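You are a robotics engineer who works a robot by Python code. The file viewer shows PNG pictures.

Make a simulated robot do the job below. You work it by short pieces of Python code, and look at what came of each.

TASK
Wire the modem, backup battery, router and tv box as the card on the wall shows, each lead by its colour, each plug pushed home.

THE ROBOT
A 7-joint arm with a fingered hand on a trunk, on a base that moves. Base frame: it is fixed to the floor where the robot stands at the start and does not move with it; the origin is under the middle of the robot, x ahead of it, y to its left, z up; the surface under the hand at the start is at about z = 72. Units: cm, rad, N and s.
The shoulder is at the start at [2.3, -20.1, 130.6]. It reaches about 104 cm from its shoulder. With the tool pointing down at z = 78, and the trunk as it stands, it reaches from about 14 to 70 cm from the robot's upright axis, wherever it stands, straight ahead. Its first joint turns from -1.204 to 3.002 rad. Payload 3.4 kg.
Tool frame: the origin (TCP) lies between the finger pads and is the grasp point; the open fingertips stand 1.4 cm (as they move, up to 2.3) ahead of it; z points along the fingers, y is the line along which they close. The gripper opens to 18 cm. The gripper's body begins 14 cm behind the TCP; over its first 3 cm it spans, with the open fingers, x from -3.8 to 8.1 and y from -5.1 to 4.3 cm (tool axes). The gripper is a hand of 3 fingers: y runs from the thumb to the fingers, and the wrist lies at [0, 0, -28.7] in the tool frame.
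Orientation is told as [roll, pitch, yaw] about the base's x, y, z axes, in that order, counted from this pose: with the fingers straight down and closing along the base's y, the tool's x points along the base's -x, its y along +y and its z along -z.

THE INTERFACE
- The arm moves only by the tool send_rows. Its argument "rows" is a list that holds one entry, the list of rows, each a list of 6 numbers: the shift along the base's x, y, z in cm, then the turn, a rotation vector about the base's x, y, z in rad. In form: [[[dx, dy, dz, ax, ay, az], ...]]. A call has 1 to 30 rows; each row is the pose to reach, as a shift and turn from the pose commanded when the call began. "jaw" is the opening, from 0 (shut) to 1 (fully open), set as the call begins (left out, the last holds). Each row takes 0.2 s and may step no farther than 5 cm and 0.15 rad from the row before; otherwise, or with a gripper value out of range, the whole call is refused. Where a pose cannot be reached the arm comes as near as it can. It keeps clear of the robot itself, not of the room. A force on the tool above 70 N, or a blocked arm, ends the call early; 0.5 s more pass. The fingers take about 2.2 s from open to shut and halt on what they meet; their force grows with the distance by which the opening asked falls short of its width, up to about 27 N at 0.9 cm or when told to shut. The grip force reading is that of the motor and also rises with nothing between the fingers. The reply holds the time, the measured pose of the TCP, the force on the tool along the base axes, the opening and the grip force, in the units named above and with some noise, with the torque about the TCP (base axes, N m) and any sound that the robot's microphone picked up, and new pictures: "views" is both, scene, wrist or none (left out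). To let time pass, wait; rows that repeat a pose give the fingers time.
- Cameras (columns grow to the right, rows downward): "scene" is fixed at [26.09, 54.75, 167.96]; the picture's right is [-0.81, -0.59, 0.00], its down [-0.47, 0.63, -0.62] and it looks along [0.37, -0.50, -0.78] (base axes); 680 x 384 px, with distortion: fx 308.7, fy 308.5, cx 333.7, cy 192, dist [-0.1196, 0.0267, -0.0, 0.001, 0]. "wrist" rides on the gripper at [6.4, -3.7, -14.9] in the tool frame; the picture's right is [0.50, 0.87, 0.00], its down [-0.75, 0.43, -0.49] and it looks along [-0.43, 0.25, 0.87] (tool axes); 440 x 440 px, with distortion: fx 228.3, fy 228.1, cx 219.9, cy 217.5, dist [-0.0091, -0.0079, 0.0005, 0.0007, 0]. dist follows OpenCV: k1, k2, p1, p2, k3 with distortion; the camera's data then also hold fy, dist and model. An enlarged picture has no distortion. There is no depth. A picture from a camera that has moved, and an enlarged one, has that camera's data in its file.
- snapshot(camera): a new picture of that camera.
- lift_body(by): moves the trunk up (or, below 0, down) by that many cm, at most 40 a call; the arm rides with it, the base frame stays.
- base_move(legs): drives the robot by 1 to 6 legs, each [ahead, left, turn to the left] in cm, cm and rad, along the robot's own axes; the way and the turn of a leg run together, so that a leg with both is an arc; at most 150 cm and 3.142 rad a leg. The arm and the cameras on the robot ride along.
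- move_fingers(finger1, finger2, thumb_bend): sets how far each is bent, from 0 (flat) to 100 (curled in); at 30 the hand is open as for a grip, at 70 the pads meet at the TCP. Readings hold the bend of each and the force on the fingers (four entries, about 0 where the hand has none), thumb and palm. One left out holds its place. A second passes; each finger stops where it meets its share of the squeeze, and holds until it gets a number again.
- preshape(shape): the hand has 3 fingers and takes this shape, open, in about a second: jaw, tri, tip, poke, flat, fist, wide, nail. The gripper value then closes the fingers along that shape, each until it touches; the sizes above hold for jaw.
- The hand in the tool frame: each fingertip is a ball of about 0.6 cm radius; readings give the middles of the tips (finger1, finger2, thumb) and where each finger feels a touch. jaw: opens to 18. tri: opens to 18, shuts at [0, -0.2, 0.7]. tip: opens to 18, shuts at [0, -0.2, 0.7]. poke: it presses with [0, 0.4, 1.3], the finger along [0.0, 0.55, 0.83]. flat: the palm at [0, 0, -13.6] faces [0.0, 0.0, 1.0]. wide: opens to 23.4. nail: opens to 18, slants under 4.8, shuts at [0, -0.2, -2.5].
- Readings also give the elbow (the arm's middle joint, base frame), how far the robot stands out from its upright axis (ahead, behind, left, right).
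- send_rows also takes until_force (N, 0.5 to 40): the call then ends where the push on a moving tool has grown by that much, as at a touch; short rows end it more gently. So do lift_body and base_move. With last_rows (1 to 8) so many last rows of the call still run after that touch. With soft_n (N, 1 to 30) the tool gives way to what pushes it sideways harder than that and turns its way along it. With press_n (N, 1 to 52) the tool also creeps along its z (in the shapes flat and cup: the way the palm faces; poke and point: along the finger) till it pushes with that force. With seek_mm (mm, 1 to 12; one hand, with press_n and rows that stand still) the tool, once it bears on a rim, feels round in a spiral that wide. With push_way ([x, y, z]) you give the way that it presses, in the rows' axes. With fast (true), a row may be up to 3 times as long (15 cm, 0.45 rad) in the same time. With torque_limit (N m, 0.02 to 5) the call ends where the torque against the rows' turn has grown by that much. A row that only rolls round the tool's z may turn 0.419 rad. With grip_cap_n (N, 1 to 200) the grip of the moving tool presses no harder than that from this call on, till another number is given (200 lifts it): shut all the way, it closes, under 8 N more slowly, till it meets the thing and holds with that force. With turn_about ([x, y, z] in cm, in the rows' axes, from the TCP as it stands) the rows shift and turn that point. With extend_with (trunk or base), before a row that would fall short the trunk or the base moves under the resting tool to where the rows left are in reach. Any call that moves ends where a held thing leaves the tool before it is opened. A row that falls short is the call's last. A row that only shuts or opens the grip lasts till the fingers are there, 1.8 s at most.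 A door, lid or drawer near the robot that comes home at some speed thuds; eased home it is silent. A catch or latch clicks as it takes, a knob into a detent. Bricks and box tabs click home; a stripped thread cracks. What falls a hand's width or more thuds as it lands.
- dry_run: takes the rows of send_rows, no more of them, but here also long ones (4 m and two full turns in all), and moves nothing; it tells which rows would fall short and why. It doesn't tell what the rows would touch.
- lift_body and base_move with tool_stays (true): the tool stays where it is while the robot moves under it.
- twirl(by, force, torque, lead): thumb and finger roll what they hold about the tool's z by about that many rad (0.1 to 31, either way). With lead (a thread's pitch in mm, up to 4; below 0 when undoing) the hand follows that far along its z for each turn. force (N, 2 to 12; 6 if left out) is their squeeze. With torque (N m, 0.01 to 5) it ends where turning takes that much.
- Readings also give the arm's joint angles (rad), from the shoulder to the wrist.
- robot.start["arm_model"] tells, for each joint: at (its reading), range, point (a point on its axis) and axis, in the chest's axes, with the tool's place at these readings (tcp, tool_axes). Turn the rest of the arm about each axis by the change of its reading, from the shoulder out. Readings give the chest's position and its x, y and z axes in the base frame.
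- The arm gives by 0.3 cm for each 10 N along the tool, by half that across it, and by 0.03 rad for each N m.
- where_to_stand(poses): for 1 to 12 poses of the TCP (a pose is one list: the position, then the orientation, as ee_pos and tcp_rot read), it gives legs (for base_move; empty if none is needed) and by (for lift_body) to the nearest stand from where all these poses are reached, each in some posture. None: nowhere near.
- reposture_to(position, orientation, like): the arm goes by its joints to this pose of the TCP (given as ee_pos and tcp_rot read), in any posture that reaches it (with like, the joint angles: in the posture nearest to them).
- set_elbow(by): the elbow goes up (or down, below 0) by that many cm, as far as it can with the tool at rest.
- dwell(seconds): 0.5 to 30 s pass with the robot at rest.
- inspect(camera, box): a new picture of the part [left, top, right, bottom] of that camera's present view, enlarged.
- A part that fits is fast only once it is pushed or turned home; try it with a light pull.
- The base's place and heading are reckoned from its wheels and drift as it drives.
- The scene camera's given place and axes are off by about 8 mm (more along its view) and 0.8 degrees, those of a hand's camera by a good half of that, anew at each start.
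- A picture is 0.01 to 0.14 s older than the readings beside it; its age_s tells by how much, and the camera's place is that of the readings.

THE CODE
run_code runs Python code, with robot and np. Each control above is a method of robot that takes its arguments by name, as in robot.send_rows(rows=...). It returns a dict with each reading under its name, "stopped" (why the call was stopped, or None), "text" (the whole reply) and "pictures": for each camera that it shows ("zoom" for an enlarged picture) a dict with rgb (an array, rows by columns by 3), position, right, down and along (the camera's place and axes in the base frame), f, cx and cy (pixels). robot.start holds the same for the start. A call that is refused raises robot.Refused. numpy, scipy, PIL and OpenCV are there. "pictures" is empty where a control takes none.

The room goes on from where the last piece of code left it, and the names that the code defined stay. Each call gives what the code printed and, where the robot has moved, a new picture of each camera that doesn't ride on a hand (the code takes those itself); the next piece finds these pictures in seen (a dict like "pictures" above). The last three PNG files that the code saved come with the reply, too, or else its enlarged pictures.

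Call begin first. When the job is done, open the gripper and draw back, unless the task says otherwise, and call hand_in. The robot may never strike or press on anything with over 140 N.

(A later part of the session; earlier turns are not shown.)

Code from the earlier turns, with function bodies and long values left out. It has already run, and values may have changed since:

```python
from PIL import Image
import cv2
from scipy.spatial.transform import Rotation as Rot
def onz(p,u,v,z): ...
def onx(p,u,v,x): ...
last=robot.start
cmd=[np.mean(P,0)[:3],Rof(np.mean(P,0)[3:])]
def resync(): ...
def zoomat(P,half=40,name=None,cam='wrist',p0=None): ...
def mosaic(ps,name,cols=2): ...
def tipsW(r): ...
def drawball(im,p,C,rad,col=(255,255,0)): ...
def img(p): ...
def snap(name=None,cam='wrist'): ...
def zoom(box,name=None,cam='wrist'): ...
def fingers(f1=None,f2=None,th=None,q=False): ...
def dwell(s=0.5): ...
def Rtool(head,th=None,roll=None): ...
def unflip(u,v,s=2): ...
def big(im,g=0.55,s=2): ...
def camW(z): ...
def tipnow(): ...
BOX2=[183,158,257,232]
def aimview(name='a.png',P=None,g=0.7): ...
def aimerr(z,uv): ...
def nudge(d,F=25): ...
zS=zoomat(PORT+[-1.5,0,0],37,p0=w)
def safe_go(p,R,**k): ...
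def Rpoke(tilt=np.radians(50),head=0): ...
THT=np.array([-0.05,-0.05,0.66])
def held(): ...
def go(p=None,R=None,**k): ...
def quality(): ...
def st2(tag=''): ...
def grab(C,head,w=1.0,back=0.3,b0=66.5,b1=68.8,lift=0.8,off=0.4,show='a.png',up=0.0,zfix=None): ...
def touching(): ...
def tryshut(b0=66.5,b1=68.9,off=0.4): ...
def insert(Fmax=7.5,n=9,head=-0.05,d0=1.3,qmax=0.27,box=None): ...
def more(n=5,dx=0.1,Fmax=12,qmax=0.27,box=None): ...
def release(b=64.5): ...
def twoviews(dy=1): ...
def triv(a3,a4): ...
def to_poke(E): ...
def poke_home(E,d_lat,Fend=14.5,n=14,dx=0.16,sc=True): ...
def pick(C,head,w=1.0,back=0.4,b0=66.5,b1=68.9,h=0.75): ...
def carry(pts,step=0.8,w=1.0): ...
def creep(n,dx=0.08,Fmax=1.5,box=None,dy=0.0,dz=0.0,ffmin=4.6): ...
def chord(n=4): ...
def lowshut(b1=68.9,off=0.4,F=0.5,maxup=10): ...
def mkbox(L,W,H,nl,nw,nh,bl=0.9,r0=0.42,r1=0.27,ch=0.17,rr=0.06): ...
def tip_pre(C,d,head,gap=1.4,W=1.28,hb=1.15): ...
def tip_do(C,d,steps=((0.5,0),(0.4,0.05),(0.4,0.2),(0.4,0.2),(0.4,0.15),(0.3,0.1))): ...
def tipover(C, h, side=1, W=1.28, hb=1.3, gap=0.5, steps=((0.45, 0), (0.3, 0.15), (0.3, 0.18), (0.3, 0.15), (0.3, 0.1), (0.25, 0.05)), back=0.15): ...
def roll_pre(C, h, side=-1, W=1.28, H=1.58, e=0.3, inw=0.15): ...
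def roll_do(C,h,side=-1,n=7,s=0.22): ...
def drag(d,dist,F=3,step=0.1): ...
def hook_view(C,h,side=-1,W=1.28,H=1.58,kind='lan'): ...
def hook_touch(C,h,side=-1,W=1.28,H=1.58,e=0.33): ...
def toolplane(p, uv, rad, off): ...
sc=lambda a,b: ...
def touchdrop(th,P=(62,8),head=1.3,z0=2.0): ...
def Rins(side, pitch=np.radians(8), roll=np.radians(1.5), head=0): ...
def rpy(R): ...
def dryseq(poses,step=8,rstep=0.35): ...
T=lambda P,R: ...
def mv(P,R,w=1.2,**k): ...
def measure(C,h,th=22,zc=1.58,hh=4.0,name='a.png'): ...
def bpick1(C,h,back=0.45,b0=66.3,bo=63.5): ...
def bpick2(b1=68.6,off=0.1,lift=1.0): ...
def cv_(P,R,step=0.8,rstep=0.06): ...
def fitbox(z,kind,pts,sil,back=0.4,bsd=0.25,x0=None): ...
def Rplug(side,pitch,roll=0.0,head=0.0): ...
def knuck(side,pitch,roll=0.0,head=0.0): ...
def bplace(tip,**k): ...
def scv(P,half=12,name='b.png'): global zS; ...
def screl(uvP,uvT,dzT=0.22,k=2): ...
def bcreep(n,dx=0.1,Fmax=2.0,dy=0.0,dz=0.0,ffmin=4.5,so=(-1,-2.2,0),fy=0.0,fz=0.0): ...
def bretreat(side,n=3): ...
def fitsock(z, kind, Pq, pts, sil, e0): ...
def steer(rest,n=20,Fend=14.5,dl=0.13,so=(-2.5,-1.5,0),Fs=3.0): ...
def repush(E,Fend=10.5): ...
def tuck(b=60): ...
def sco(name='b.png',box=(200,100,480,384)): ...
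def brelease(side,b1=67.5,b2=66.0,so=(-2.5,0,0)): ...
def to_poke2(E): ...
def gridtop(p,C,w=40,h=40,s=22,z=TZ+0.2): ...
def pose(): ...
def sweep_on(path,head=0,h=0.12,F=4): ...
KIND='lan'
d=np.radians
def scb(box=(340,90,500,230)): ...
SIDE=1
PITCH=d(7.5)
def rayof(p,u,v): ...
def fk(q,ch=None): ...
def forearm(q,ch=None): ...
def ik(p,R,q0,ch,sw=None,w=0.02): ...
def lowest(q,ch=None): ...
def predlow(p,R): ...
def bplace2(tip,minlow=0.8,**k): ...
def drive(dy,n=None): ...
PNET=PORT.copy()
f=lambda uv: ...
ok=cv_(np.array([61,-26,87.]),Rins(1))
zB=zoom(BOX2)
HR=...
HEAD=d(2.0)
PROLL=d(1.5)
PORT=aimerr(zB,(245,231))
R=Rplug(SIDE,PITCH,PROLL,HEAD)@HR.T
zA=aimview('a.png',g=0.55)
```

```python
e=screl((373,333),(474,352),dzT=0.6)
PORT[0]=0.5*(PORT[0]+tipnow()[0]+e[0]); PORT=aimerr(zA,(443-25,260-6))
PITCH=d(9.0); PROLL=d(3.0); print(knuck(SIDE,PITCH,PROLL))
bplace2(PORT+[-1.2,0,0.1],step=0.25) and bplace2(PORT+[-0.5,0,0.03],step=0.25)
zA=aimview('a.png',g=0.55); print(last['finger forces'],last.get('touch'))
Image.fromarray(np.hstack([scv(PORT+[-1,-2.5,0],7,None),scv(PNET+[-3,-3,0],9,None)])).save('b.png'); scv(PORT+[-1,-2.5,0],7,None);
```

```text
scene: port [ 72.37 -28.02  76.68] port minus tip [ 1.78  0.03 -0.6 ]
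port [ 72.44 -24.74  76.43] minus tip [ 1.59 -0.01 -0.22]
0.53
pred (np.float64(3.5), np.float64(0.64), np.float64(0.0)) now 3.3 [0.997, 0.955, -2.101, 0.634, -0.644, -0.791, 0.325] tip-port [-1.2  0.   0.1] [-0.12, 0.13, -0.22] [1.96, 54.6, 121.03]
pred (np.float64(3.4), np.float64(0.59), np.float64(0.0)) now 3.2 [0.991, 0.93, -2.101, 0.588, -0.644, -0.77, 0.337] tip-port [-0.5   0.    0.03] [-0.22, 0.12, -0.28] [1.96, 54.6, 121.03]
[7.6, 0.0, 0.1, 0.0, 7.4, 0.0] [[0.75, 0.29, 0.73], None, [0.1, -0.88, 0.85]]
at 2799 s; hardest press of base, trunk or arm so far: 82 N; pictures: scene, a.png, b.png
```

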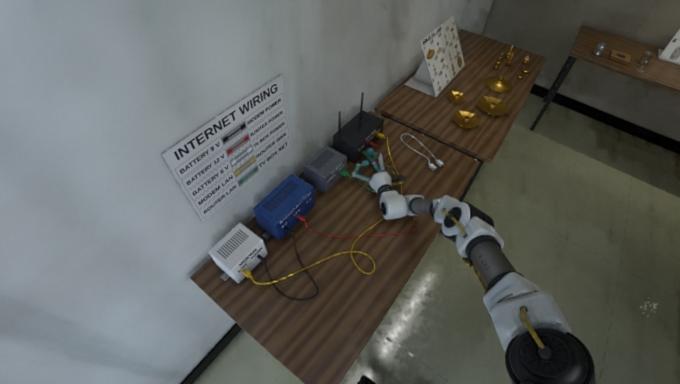

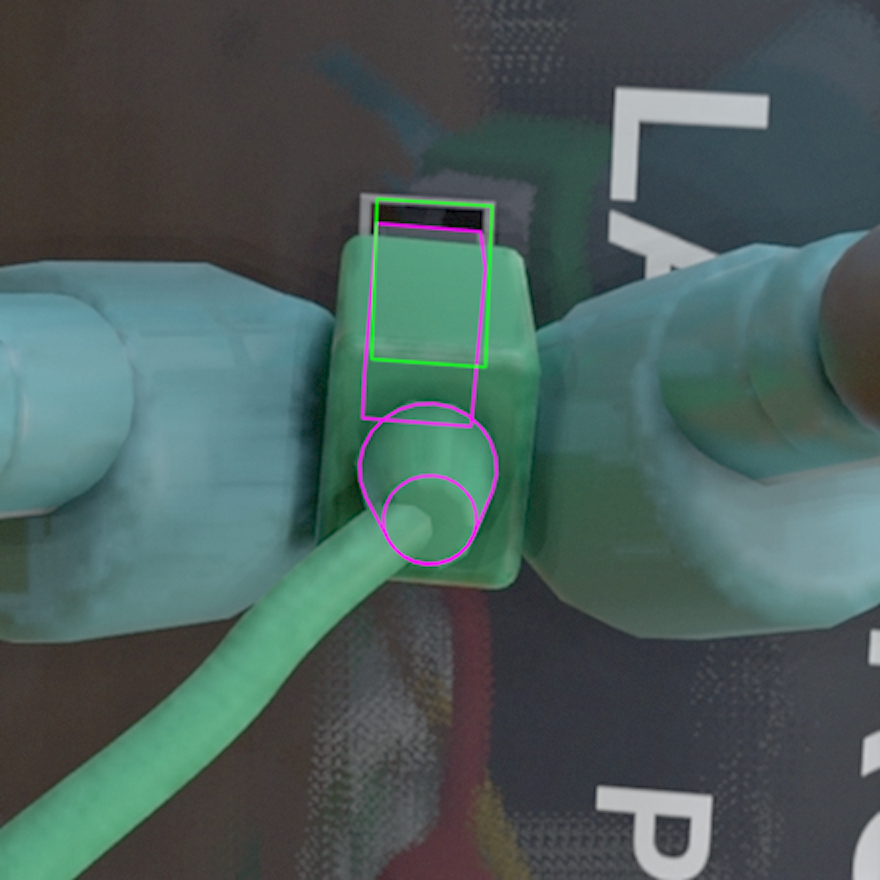

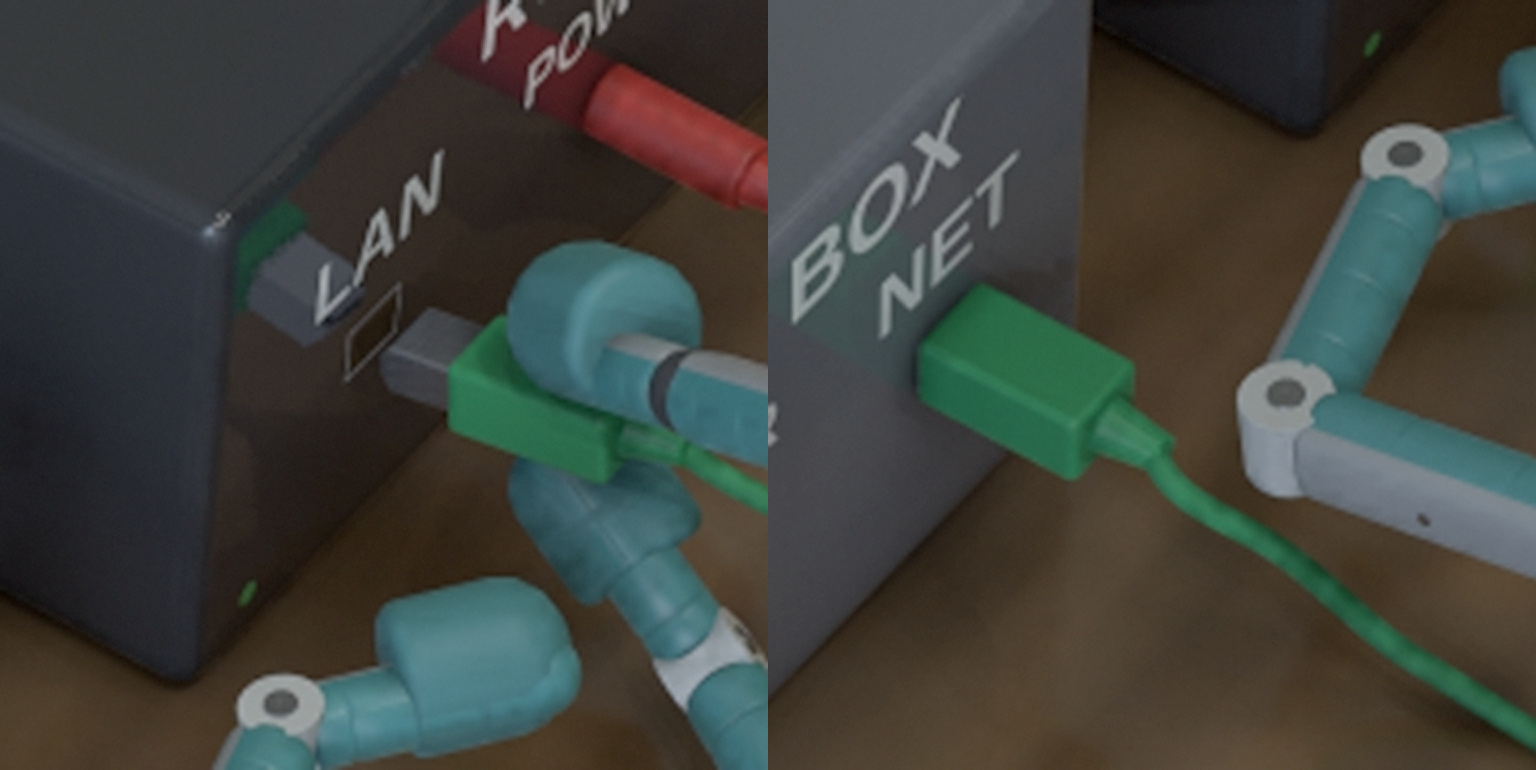

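```python
nudge([0.2,-0.02,-0.05]); PORT=PORT+[0.1,-0.02,-0.03]
bcreep(9,dx=0.1,Fmax=4.0,so=(-1,-2.5,0),fz=0.04); print(lowest(last['joint angles']),last['finger forces'])
```

```text
cmd [ 68.84 -24.06  76.82] ee [68.95, -23.95, 76.84] F [-0.02, -0.08, 0.27] ff 7.5 7.4 heard None touch [[0.73, 0.28, 0.69], [0.15, -0.96, 0.78]]
cmd [ 68.94 -24.06  76.83] ee [68.88, -24.02, 76.8] F [-0.22, 0.18, 0.0] ff 7.6 7.5 heard None touch [[0.66, 0.33, 0.7], [0.23, -0.92, 0.81]]
   depth -0.30
cmd [ 69.04 -24.06  76.83] ee [68.88, -24.11, 76.94] F [0.38, 0.35, -0.3] ff 7.6 7.5 heard None touch [[0.69, 0.26, 0.76], [0.18, -0.92, 0.75]]
   depth -0.20
cmd [ 69.14 -24.06  76.82] ee [69.22, -24.01, 76.9] F [0.27, -0.1, -0.57] ff 7.7 7.6 heard None touch [[0.71, 0.36, 0.71], [0.16, -0.9, 0.87]]
   depth -0.10
cmd [ 69.24 -24.06  76.8 ] ee [69.24, -23.88, 76.84] F [0.08, -0.11, -0.47] ff 7.6 7.5 heard None touch [[0.8, 0.29, 0.66], [0.15, -0.85, 0.79]]
   depth 0.00
cmd [ 69.34 -24.06  76.78] ee [69.37, -24.02, 76.85] F [0.03, -0.22, -0.01] ff 7.4 7.5 heard None touch [[0.68, 0.34, 0.74], [0.17, -0.99, 0.76]]
   depth 0.10
cmd [ 69.44 -24.06  76.78] ee [69.4, -23.96, 76.78] F [-0.84, -0.04, 0.59] ff 7.4 7.5 heard None touch [[0.67, 0.24, 0.64], [0.24, -0.84, 0.85]]
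   depth 0.20
cmd [ 69.54 -24.06  76.8 ] ee [69.41, -23.92, 76.85] F [-1.61, -0.42, -0.02] ff 5.1 5.1 heard None touch [[0.88, 0.43, 0.71], [0.17, -0.66, 0.7]]
   depth 0.30
cmd [ 69.64 -24.06  76.8 ] ee [69.48, -24.01, 76.83] F [-2.02, 0.08, 0.53] ff 5.1 5.2 heard None touch [[0.85, 0.43, 0.72], [0.23, -0.65, 0.63]]
   depth 0.40
cmd [ 69.74 -24.06  76.82] ee [69.62, -23.99, 76.86] F [-3.17, 0.14, 0.31] ff 5.2 5.1 heard None touch [[0.85, 0.4, 0.69], [0.18, -0.73, 0.64]]
   depth 0.50
3.3 [5.2, 0.1, 0.1, 0.0, 5.1, 0.1]
at 2814 s; hardest press of base, trunk or arm so far: 82 N; pictures: scene, a.png
```

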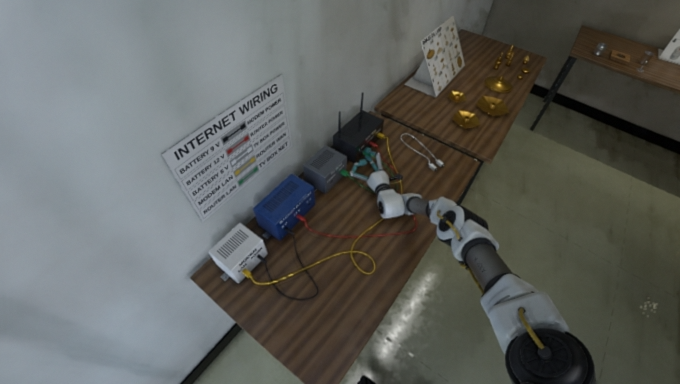

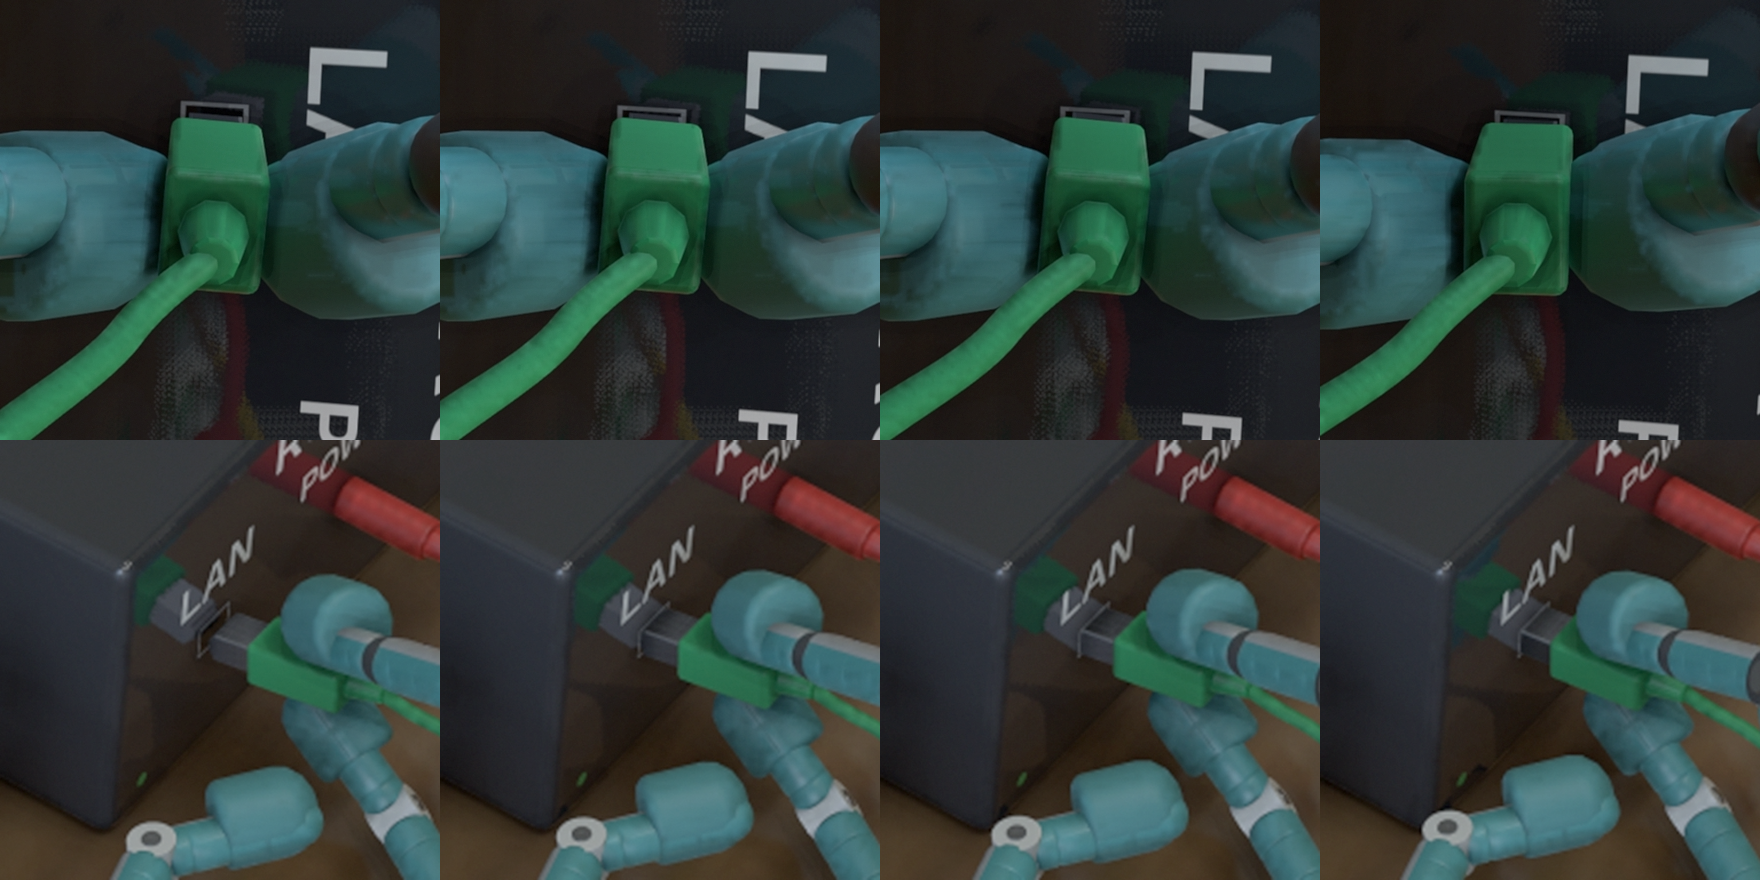

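```python
bcreep(6,dx=0.1,Fmax=5.3,so=(-1,-2.5,0),dz=-0.03,ffmin=3.0,fz=0.03); print(lowest(last['joint angles']),last['finger forces'])
```

```text
cmd [ 69.84 -24.06  76.8 ] ee [69.65, -24.01, 76.88] F [-3.93, 0.35, 0.47] ff 5.2 5.0 heard None touch [[0.89, 0.45, 0.66], [0.16, -0.66, 0.79]]
   depth 0.60
cmd [ 69.94 -24.06  76.78] ee [69.54, -24.04, 76.88] F [-4.69, 0.37, 0.09] ff 5.3 5.2 heard None touch [[0.91, 0.35, 0.77], [0.15, -0.7, 0.64]]
   depth 0.70
cmd [ 70.04 -24.06  76.76] ee [69.88, -24.1, 76.94] F [-5.4, 0.11, 0.2] ff 5.2 5.4 heard None touch [[0.84, 0.37, 0.72], [0.15, -0.73, 0.67]]
   depth 0.80
3.2 [5.2, 0.0, 0.0, 0.0, 5.4, 0.0]
at 2818 s; hardest press of base, trunk or arm so far: 82 N; pictures: scene, a.png
```

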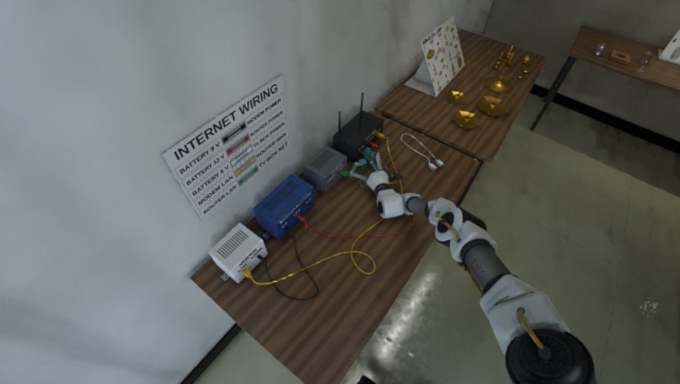

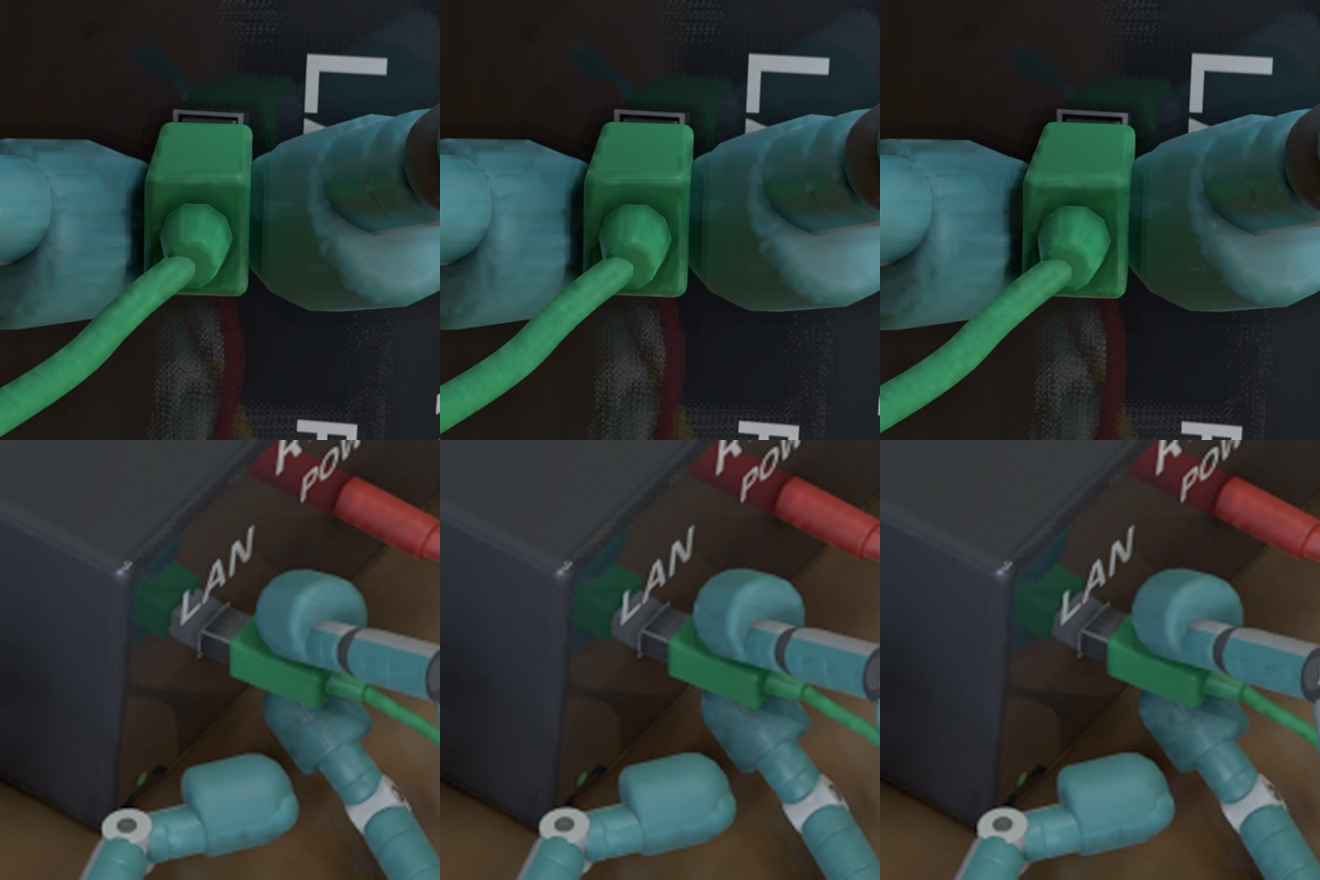

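```python
ims=[];ss=[]
for dd in ([0,0,-0.08],[0,0,-0.08],[0.05,0,-0.06]):
    nudge(dd); ims.append(big(zoom(BOX2)['rgb'],0.7,1)); ss.append(cv2.resize(scv(PORT+[-1,-2.5,0],7,None),(440,440)))
    if last['mean force'][2]>1.8: break
mosaic(ims+ss,'a.png',len(ims)); print(last['finger forces'],last['wrist_torque'])
```

```text
cmd [ 70.04 -24.06  76.68] ee [70.02, -24.1, 76.63] F [-3.13, 0.06, 0.49] ff 5.1 5.6 heard None touch [[0.98, 0.35, 0.74], [0.23, -0.73, 0.63]]
cmd [ 70.04 -24.06  76.6 ] ee [70.05, -23.91, 76.55] F [-0.29, -0.2, 0.64] ff 5.7 5.2 heard None touch [[0.87, 0.33, 0.69], [0.18, -0.78, 0.68]]
cmd [ 70.09 -24.06  76.54] ee [70.07, -23.91, 76.54] F [-0.63, -0.28, 0.51] ff 5.9 5.3 heard None touch [[0.92, 0.29, 0.71], [0.18, -0.84, 0.71]]
[5.9, 0.0, 0.0, 0.1, 5.3, 0.1] [-0.03, 0.05, -0.01]
at 2823 s; hardest press of base, trunk or arm so far: 82 N; pictures: scene, a.png
```

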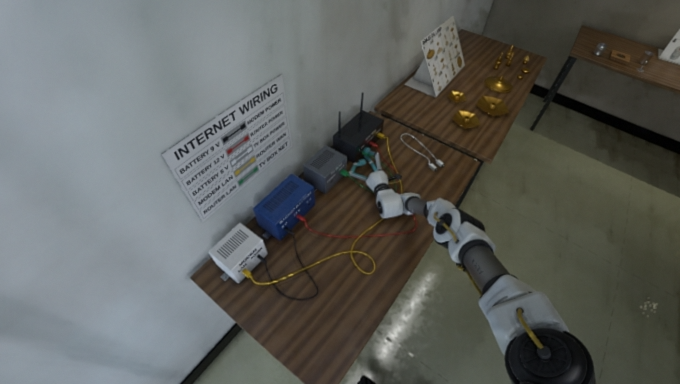

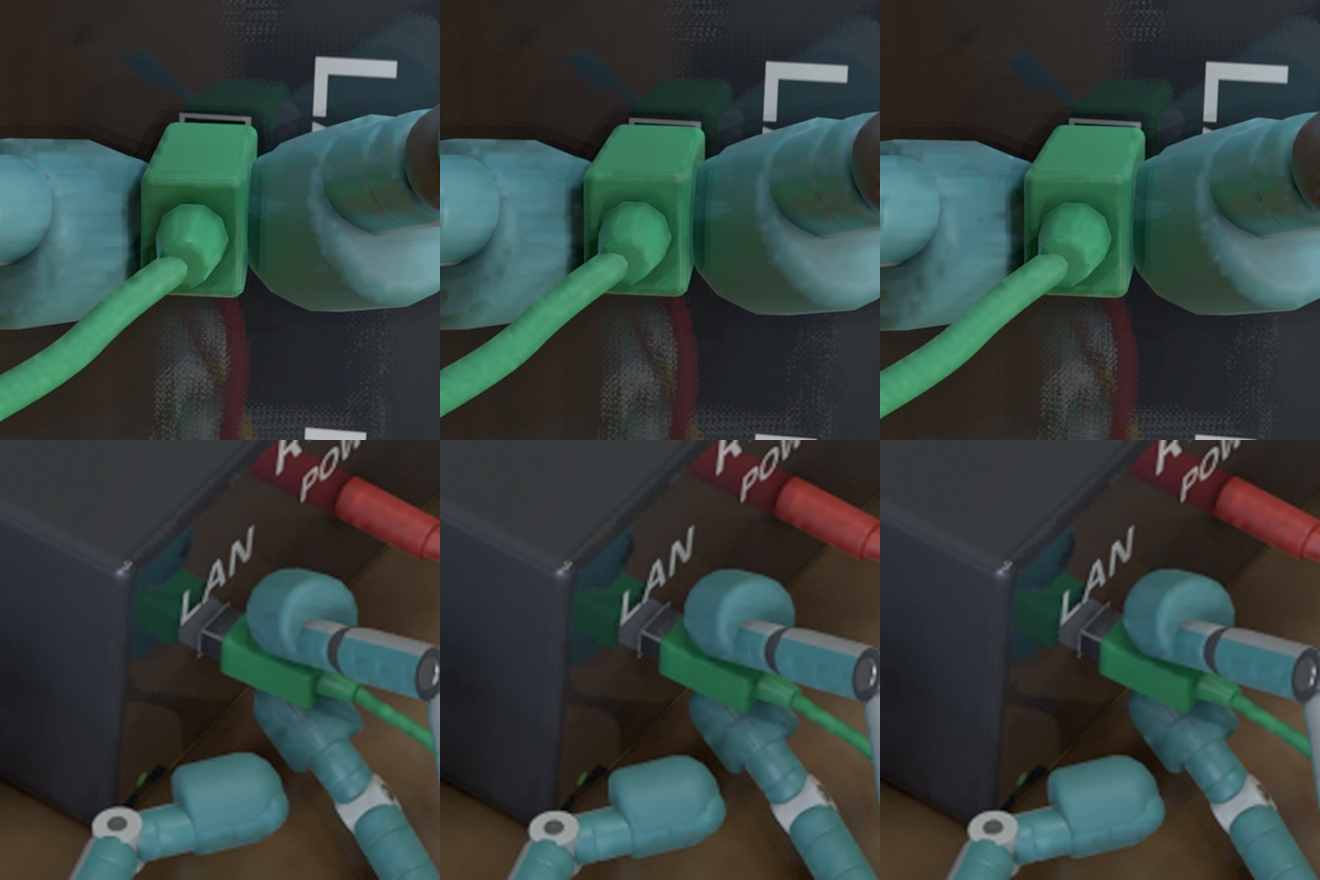

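```python
bcreep(4,dx=0.1,Fmax=4.5,so=(-1,-2.5,0),dz=0.0,ffmin=3.0); print(last['finger forces'])
scv(PNET+[-3,-3,0],9);
```

```text
cmd [ 70.19 -24.06  76.54] ee [70.06, -24.06, 76.57] F [-2.61, 0.6, 0.85] ff 6.2 5.5 heard None touch [[0.9, 0.29, 0.7], [0.22, -0.85, 0.65]]
   depth 0.95
cmd [ 70.29 -24.06  76.54] ee [70.09, -24.08, 76.75] F [-4.23, 0.75, 0.79] ff 6.3 5.7 heard None touch [[0.88, 0.28, 0.7], [0.14, -0.78, 0.7]]
   depth 1.05
cmd [ 70.39 -24.06  76.54] ee [70.05, -24.07, 76.56] F [-5.26, 0.57, 0.94] ff 6.4 5.8 heard None touch [[0.87, 0.29, 0.68], [0.24, -0.83, 0.7]]
   depth 1.15
[6.4, 0.1, 0.0, 0.0, 5.8, 0.0]
at 2827 s; hardest press of base, trunk or arm so far: 82 N; pictures: scene, a.png, b.png
```

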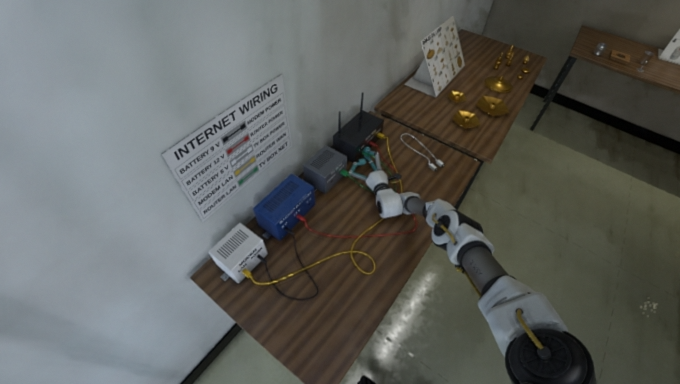

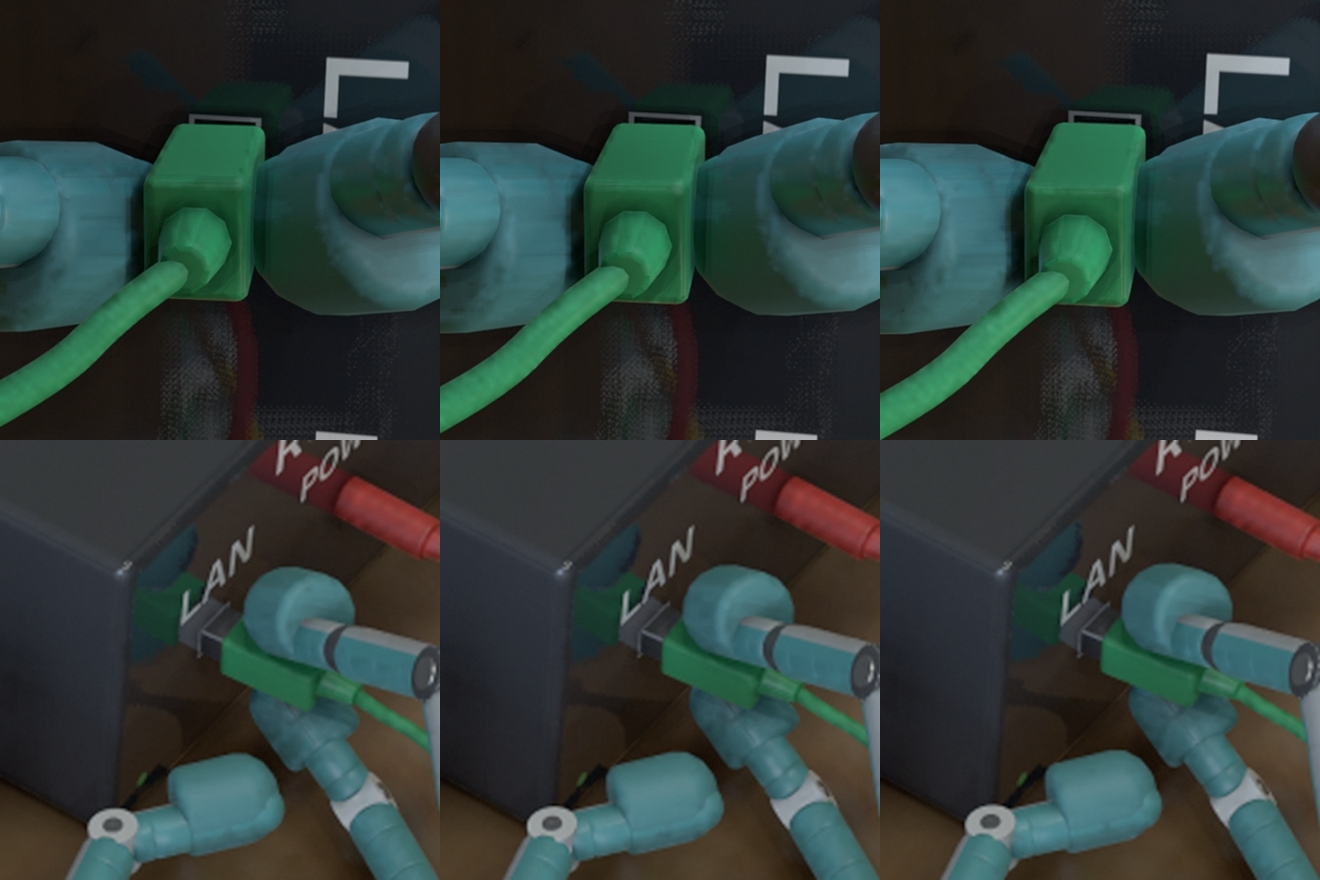

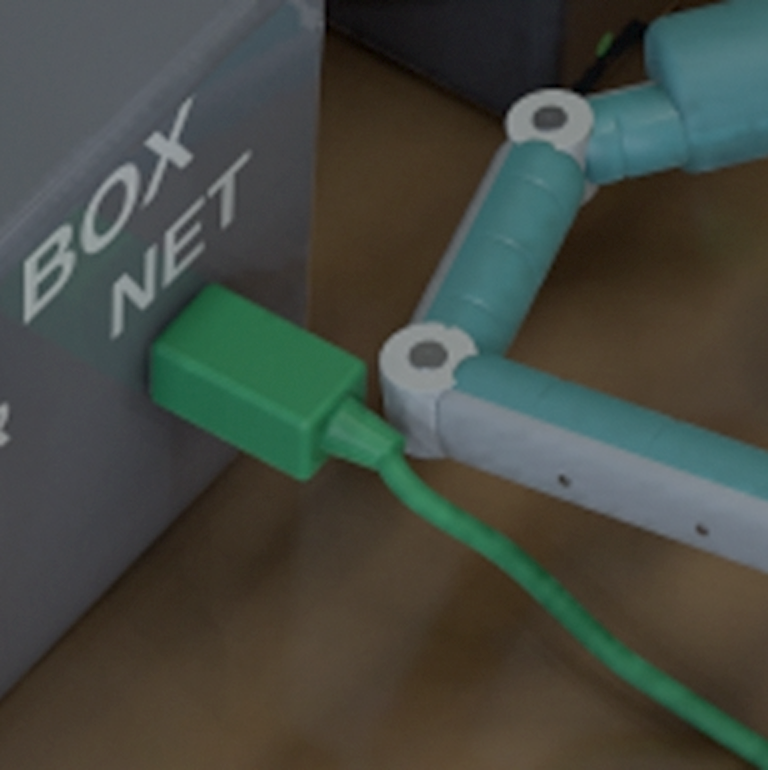

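```python
def brelease2(side,path,b1=67.5,b2=66.0,bo=62,so=(-2.5,-2.5,0)):
    k=0 if side>0 else 2
    if side>0: fingers(b1,None,bo,q=True)
    else: fingers(bo,None,b1,q=True)
    dwell(); print(last['finger forces'],last['mean force'],last.get('touch')); resync()
    B=tipsW(last)[k]; dd=np.array([-0.75,0.65*side,0]); ax=np.cross(dd,[0,0,1]); ax/=np.linalg.norm(ax)
    Q=Rot.from_rotvec(ax*0.09).as_matrix(); go(B+Q@(cmd[0]-B)-[0,0,0.15],Q@cmd[1],nmin=5,quiet=True,until_force=5); dwell()
    if side>0: fingers(b2,None,None,q=True)
    else: fingers(None,None,b2,q=True)
    dwell(); print(last['finger forces'],last['mean force'],last.get('touch'))
    for s in path:
        if max(last['finger forces'])>0.6: print('held back'); break
        go(cmd[0]+s,step=0.25,until_force=3,quiet=True); dwell(); print(last['finger forces'],last['mean force'],lowest(last['joint angles']))
    z=zoomat(PORT+[-2,0,0],37); mosaic([big(z['rgb'],0.6),cv2.resize(scv(PORT+so,9,None),(880,880))],'a.png'); return z
nudge([-0.15,0,0.04]); z3=brelease2(1,[[-1.1,0.35,0],[-1.0,1.0,0],[-1.2,1.4,0.5]]); scv(PNET+[-3,-3,0],9);
```

```text
cmd [ 70.24 -24.06  76.58] ee [70.11, -24.02, 76.66] F [-2.79, -0.52, 0.88] ff 6.5 5.7 heard None touch [[0.87, 0.34, 0.65], [0.17, -0.76, 0.71]]
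[5.5, 0.3, 0.0, 0.0, 0.0, 0.1] [1.39, 0.33, -0.26] [[5.26, 3.58, -6.81], None, None]
[0.0, 0.0, 0.0, 0.1, 0.1, 0.0] [-0.19, 0.04, -0.44] None
[0.1, 0.0, 0.1, 0.0, 0.1, 0.0] [0.04, 0.09, -0.45] 4.9
[0.0, 0.1, 0.1, 0.0, 0.0, 0.0] [-0.37, 0.38, 0.04] 4.5
[0.1, 0.0, 0.0, 0.0, 0.1, 0.0] [-0.16, -0.17, -0.17] 4.2
at 2842 s; hardest press of base, trunk or arm so far: 82 N; pictures: scene, a.png, b.png
```

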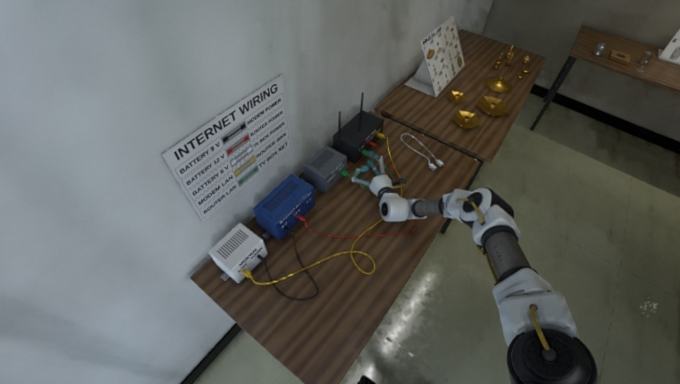

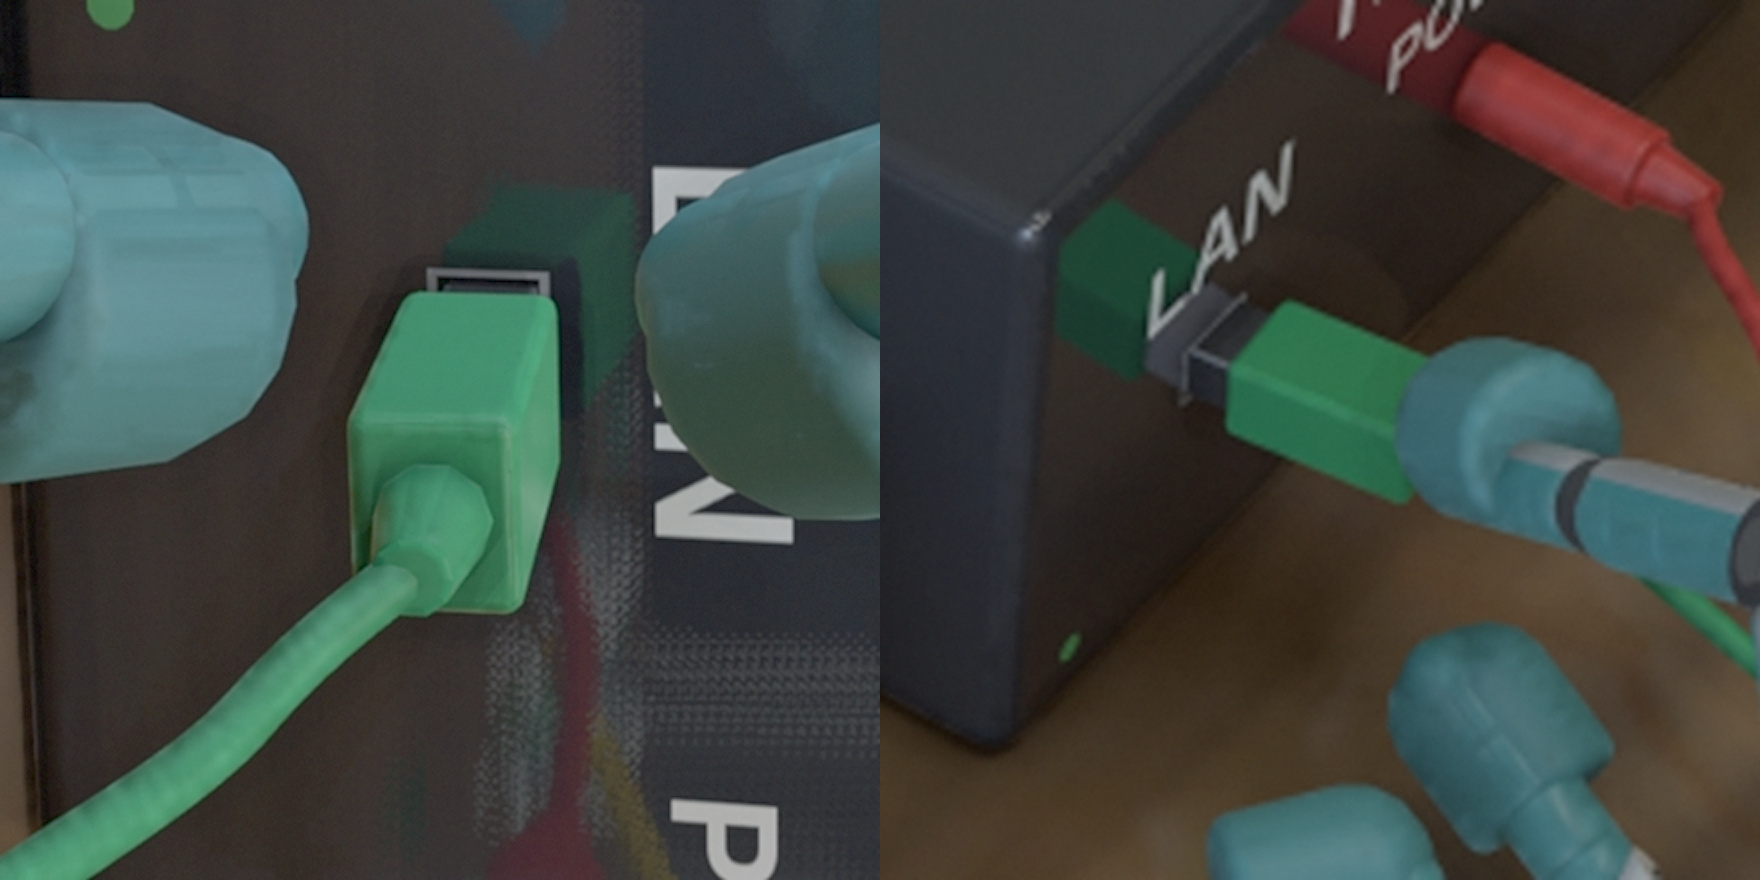

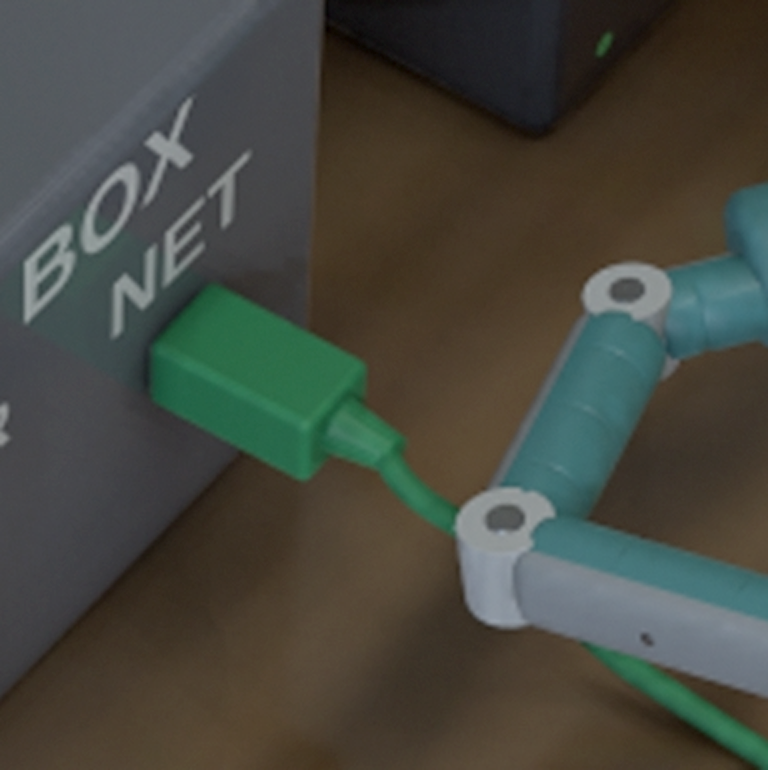

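```python
E=onx(camW(z3),*unflip(413,572),PORT[0]-4.42); dE=E-PORT; print(E,dE)
go(cmd[0]+[-1.2,1.2,3],step=0.6,until_force=3,quiet=True); go(cmd[0]+[-2,0,8],step=1.2,until_force=3,quiet=True); dwell(); resync(); print(lowest(last['joint angles']),last['ee_pos'])
drive(-22)
mv([60,-24,88],Rtool(0,d(45))); print(last['elbow'],last['joint angles'],lowest(last['joint angles']))
drive(-17)
zQ=to_poke2(E+[0,-0.6,0.05]); print(lowest(last['joint angles']),last['joint angles'])
```

```text
[ 68.12 -24.85  76.85] [-4.42 -0.09  0.45]
12.8 [63.87, -20.14, 88.12]
None [-0.46, 32.85, -0.007] [63.72, -20.33, 88.05] [18.75, -21.71, 113.2] [1.262, 1.182, -2.04, 1.819, -0.321, -1.421, -0.452] low 11.7 0.1
[4.38, -25.9, 120.26] [1.361, 1.621, -1.696, 1.925, 0.929, -0.497, -0.356] 29.8
None [-0.43, 15.63, -0.004] [60.02, -23.93, 89.03] [9.57, -41.98, 118.93] [1.356, 1.477, -1.77, 2.199, 0.459, -0.775, 0.197] low 28.1 0.0
[14.76, -40.19, 113.09] [0.07, 0.0, -0.04]
14.1 [1.028, 1.274, -1.693, 1.792, -0.045, -0.524, 1.648]
at 2873 s; hardest press of base, trunk or arm so far: 82 N; pictures: scene, a.png
```

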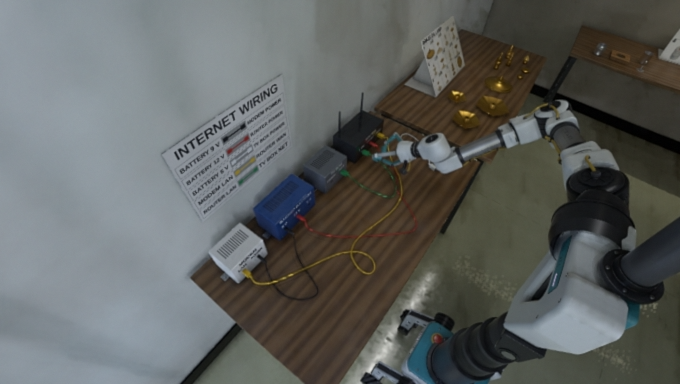

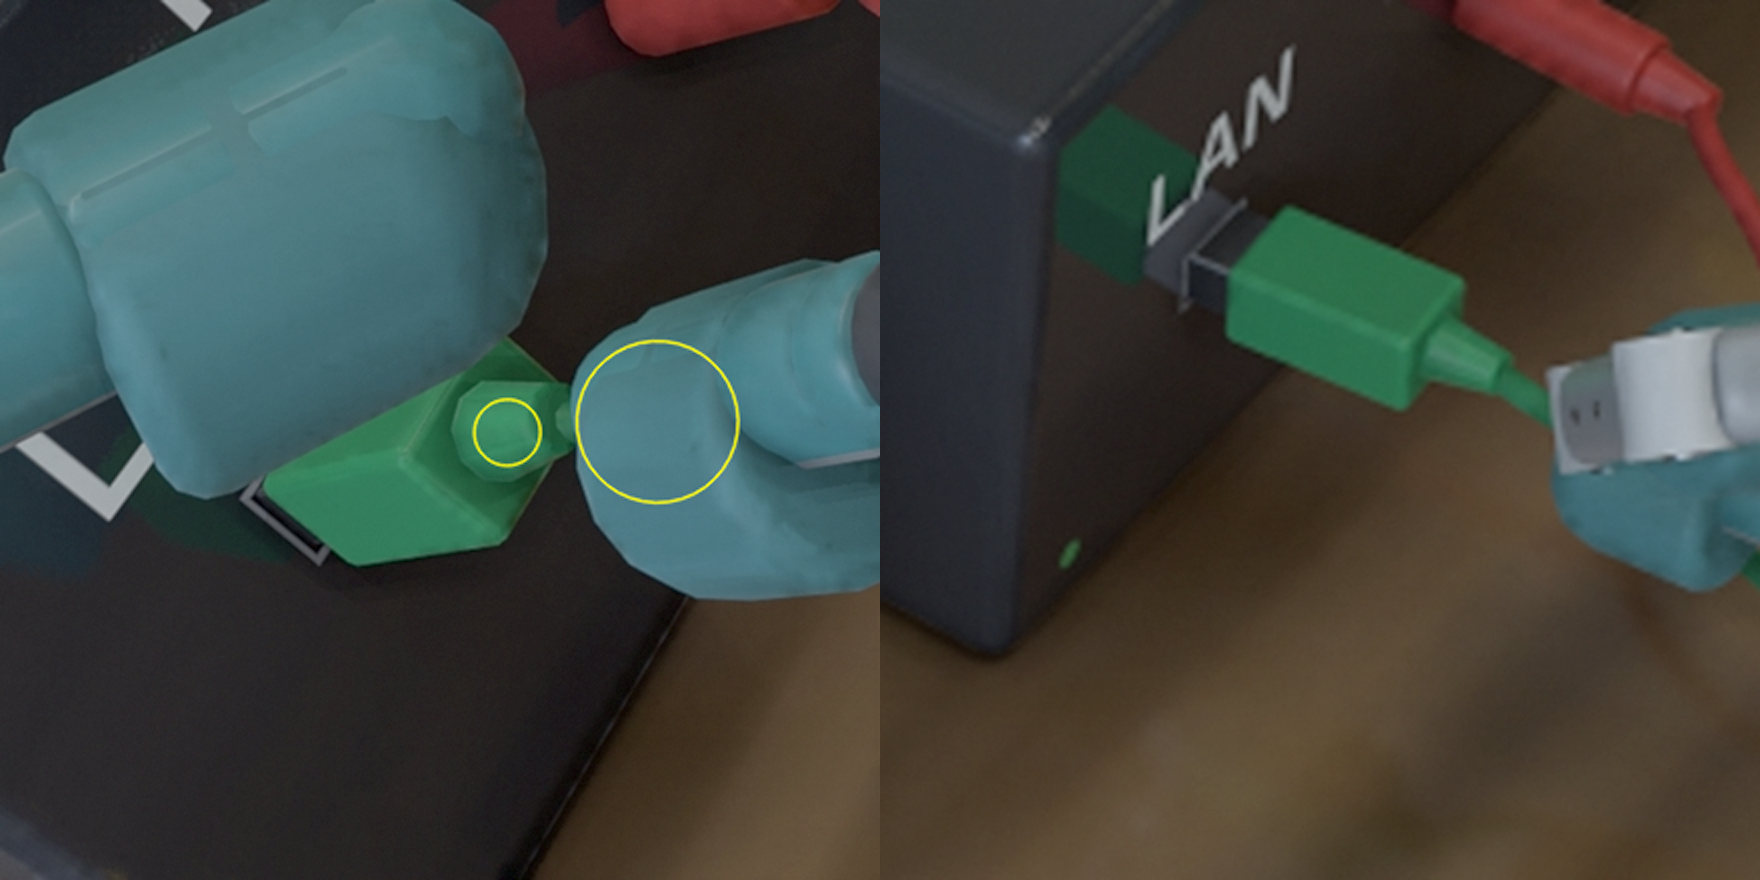

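```python
q=camW(zQ); print(onz(q,*unflip(558,417),76.9),onx(q,*unflip(558,417),68.12),onx(q,*unflip(558,417),67.9))
print('rim',onz(q,*unflip(281,530),76.6),onx(q,*unflip(281,530),72.4))
s=scv(E+[0.5,-0.6,0],9,None); g=lambda uv:(148+((uv[0]-880)*768/880+0.5)/2-0.5,(uv[1]*768/880+0.5)/2-0.5)
print('scene boot',onz(zS,*g((1503,372)),76.68+0.3),'port',onz(zS,*g((1214,255)),76.68))
```

```text
[ 67.44 -25.57  76.9 ] [ 68.12 -25.85  76.59] [ 67.9  -25.76  76.69]
rim [ 71.92 -24.69  76.6 ] [ 72.4  -24.82  76.42]
scene boot [ 67.59 -27.69  76.98] port [ 72.03 -27.53  76.68]
at 2873 s; hardest press of base, trunk or arm so far: 82 N; pictures: 4267_zoom.png
```

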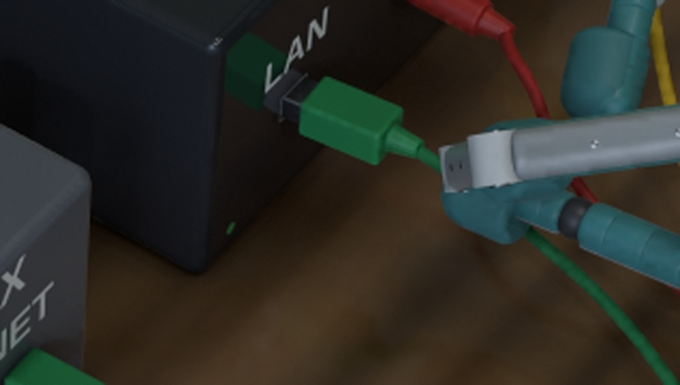

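```python
E=np.array([67.75,-25.7,76.72]); PORT=E-np.array([-4.48,-0.18,0.28])
R=Rpoke(); go(E+[-1.9,0,0.0]-R@THT,R,step=0.3,quiet=True,until_force=3); go(E+[-1.4,0,0.0]-R@THT,R,step=0.2,quiet=True,until_force=3); dwell(); print(last['mean force'])
for i in range(6):
    h=nudge([0.13,0,0],F=10); t=last.get('touch')
    if last['mean force'][0]<-4.5 or (t and t[-1] is not None): break
zQ=zoomat(E+[1,0,0],42); q=camW(zQ); im=img(zQ); drawball(im,q,E,0.27); drawball(im,q,cmd[0]+cmd[1]@THT,0.6)
mosaic([big(im,0.7),cv2.resize(scv(PORT+[-2.5,-2,0],9,None),(880,880))],'a.png')
```

```text
[0.29, -0.05, 0.16]
cmd [ 66.01 -25.65  77.18] ee [65.97, -25.53, 77.22] F [0.45, -0.27, -0.19] ff 0.0 0.0 heard None touch None
cmd [ 66.14 -25.65  77.18] ee [66.02, -25.6, 77.19] F [0.07, 0.06, 0.03] ff 0.0 0.1 heard None touch None
cmd [ 66.27 -25.65  77.18] ee [66.08, -25.53, 77.23] F [-0.46, 0.11, -0.28] ff 0.0 0.0 heard None touch None
cmd [ 66.4  -25.65  77.18] ee [66.36, -25.64, 77.21] F [-0.36, 0.15, -0.05] ff 0.1 0.0 heard None touch None
cmd [ 66.53 -25.65  77.18] ee [66.34, -25.62, 77.17] F [-1.61, -0.45, -0.29] ff 0.0 0.0 heard None touch None
cmd [ 66.66 -25.65  77.18] ee [66.45, -25.57, 77.13] F [-2.71, -0.41, -0.6] ff 0.0 0.0 heard None touch None
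at 2883 s; hardest press of base, trunk or arm so far: 82 N; pictures: scene, a.png
```

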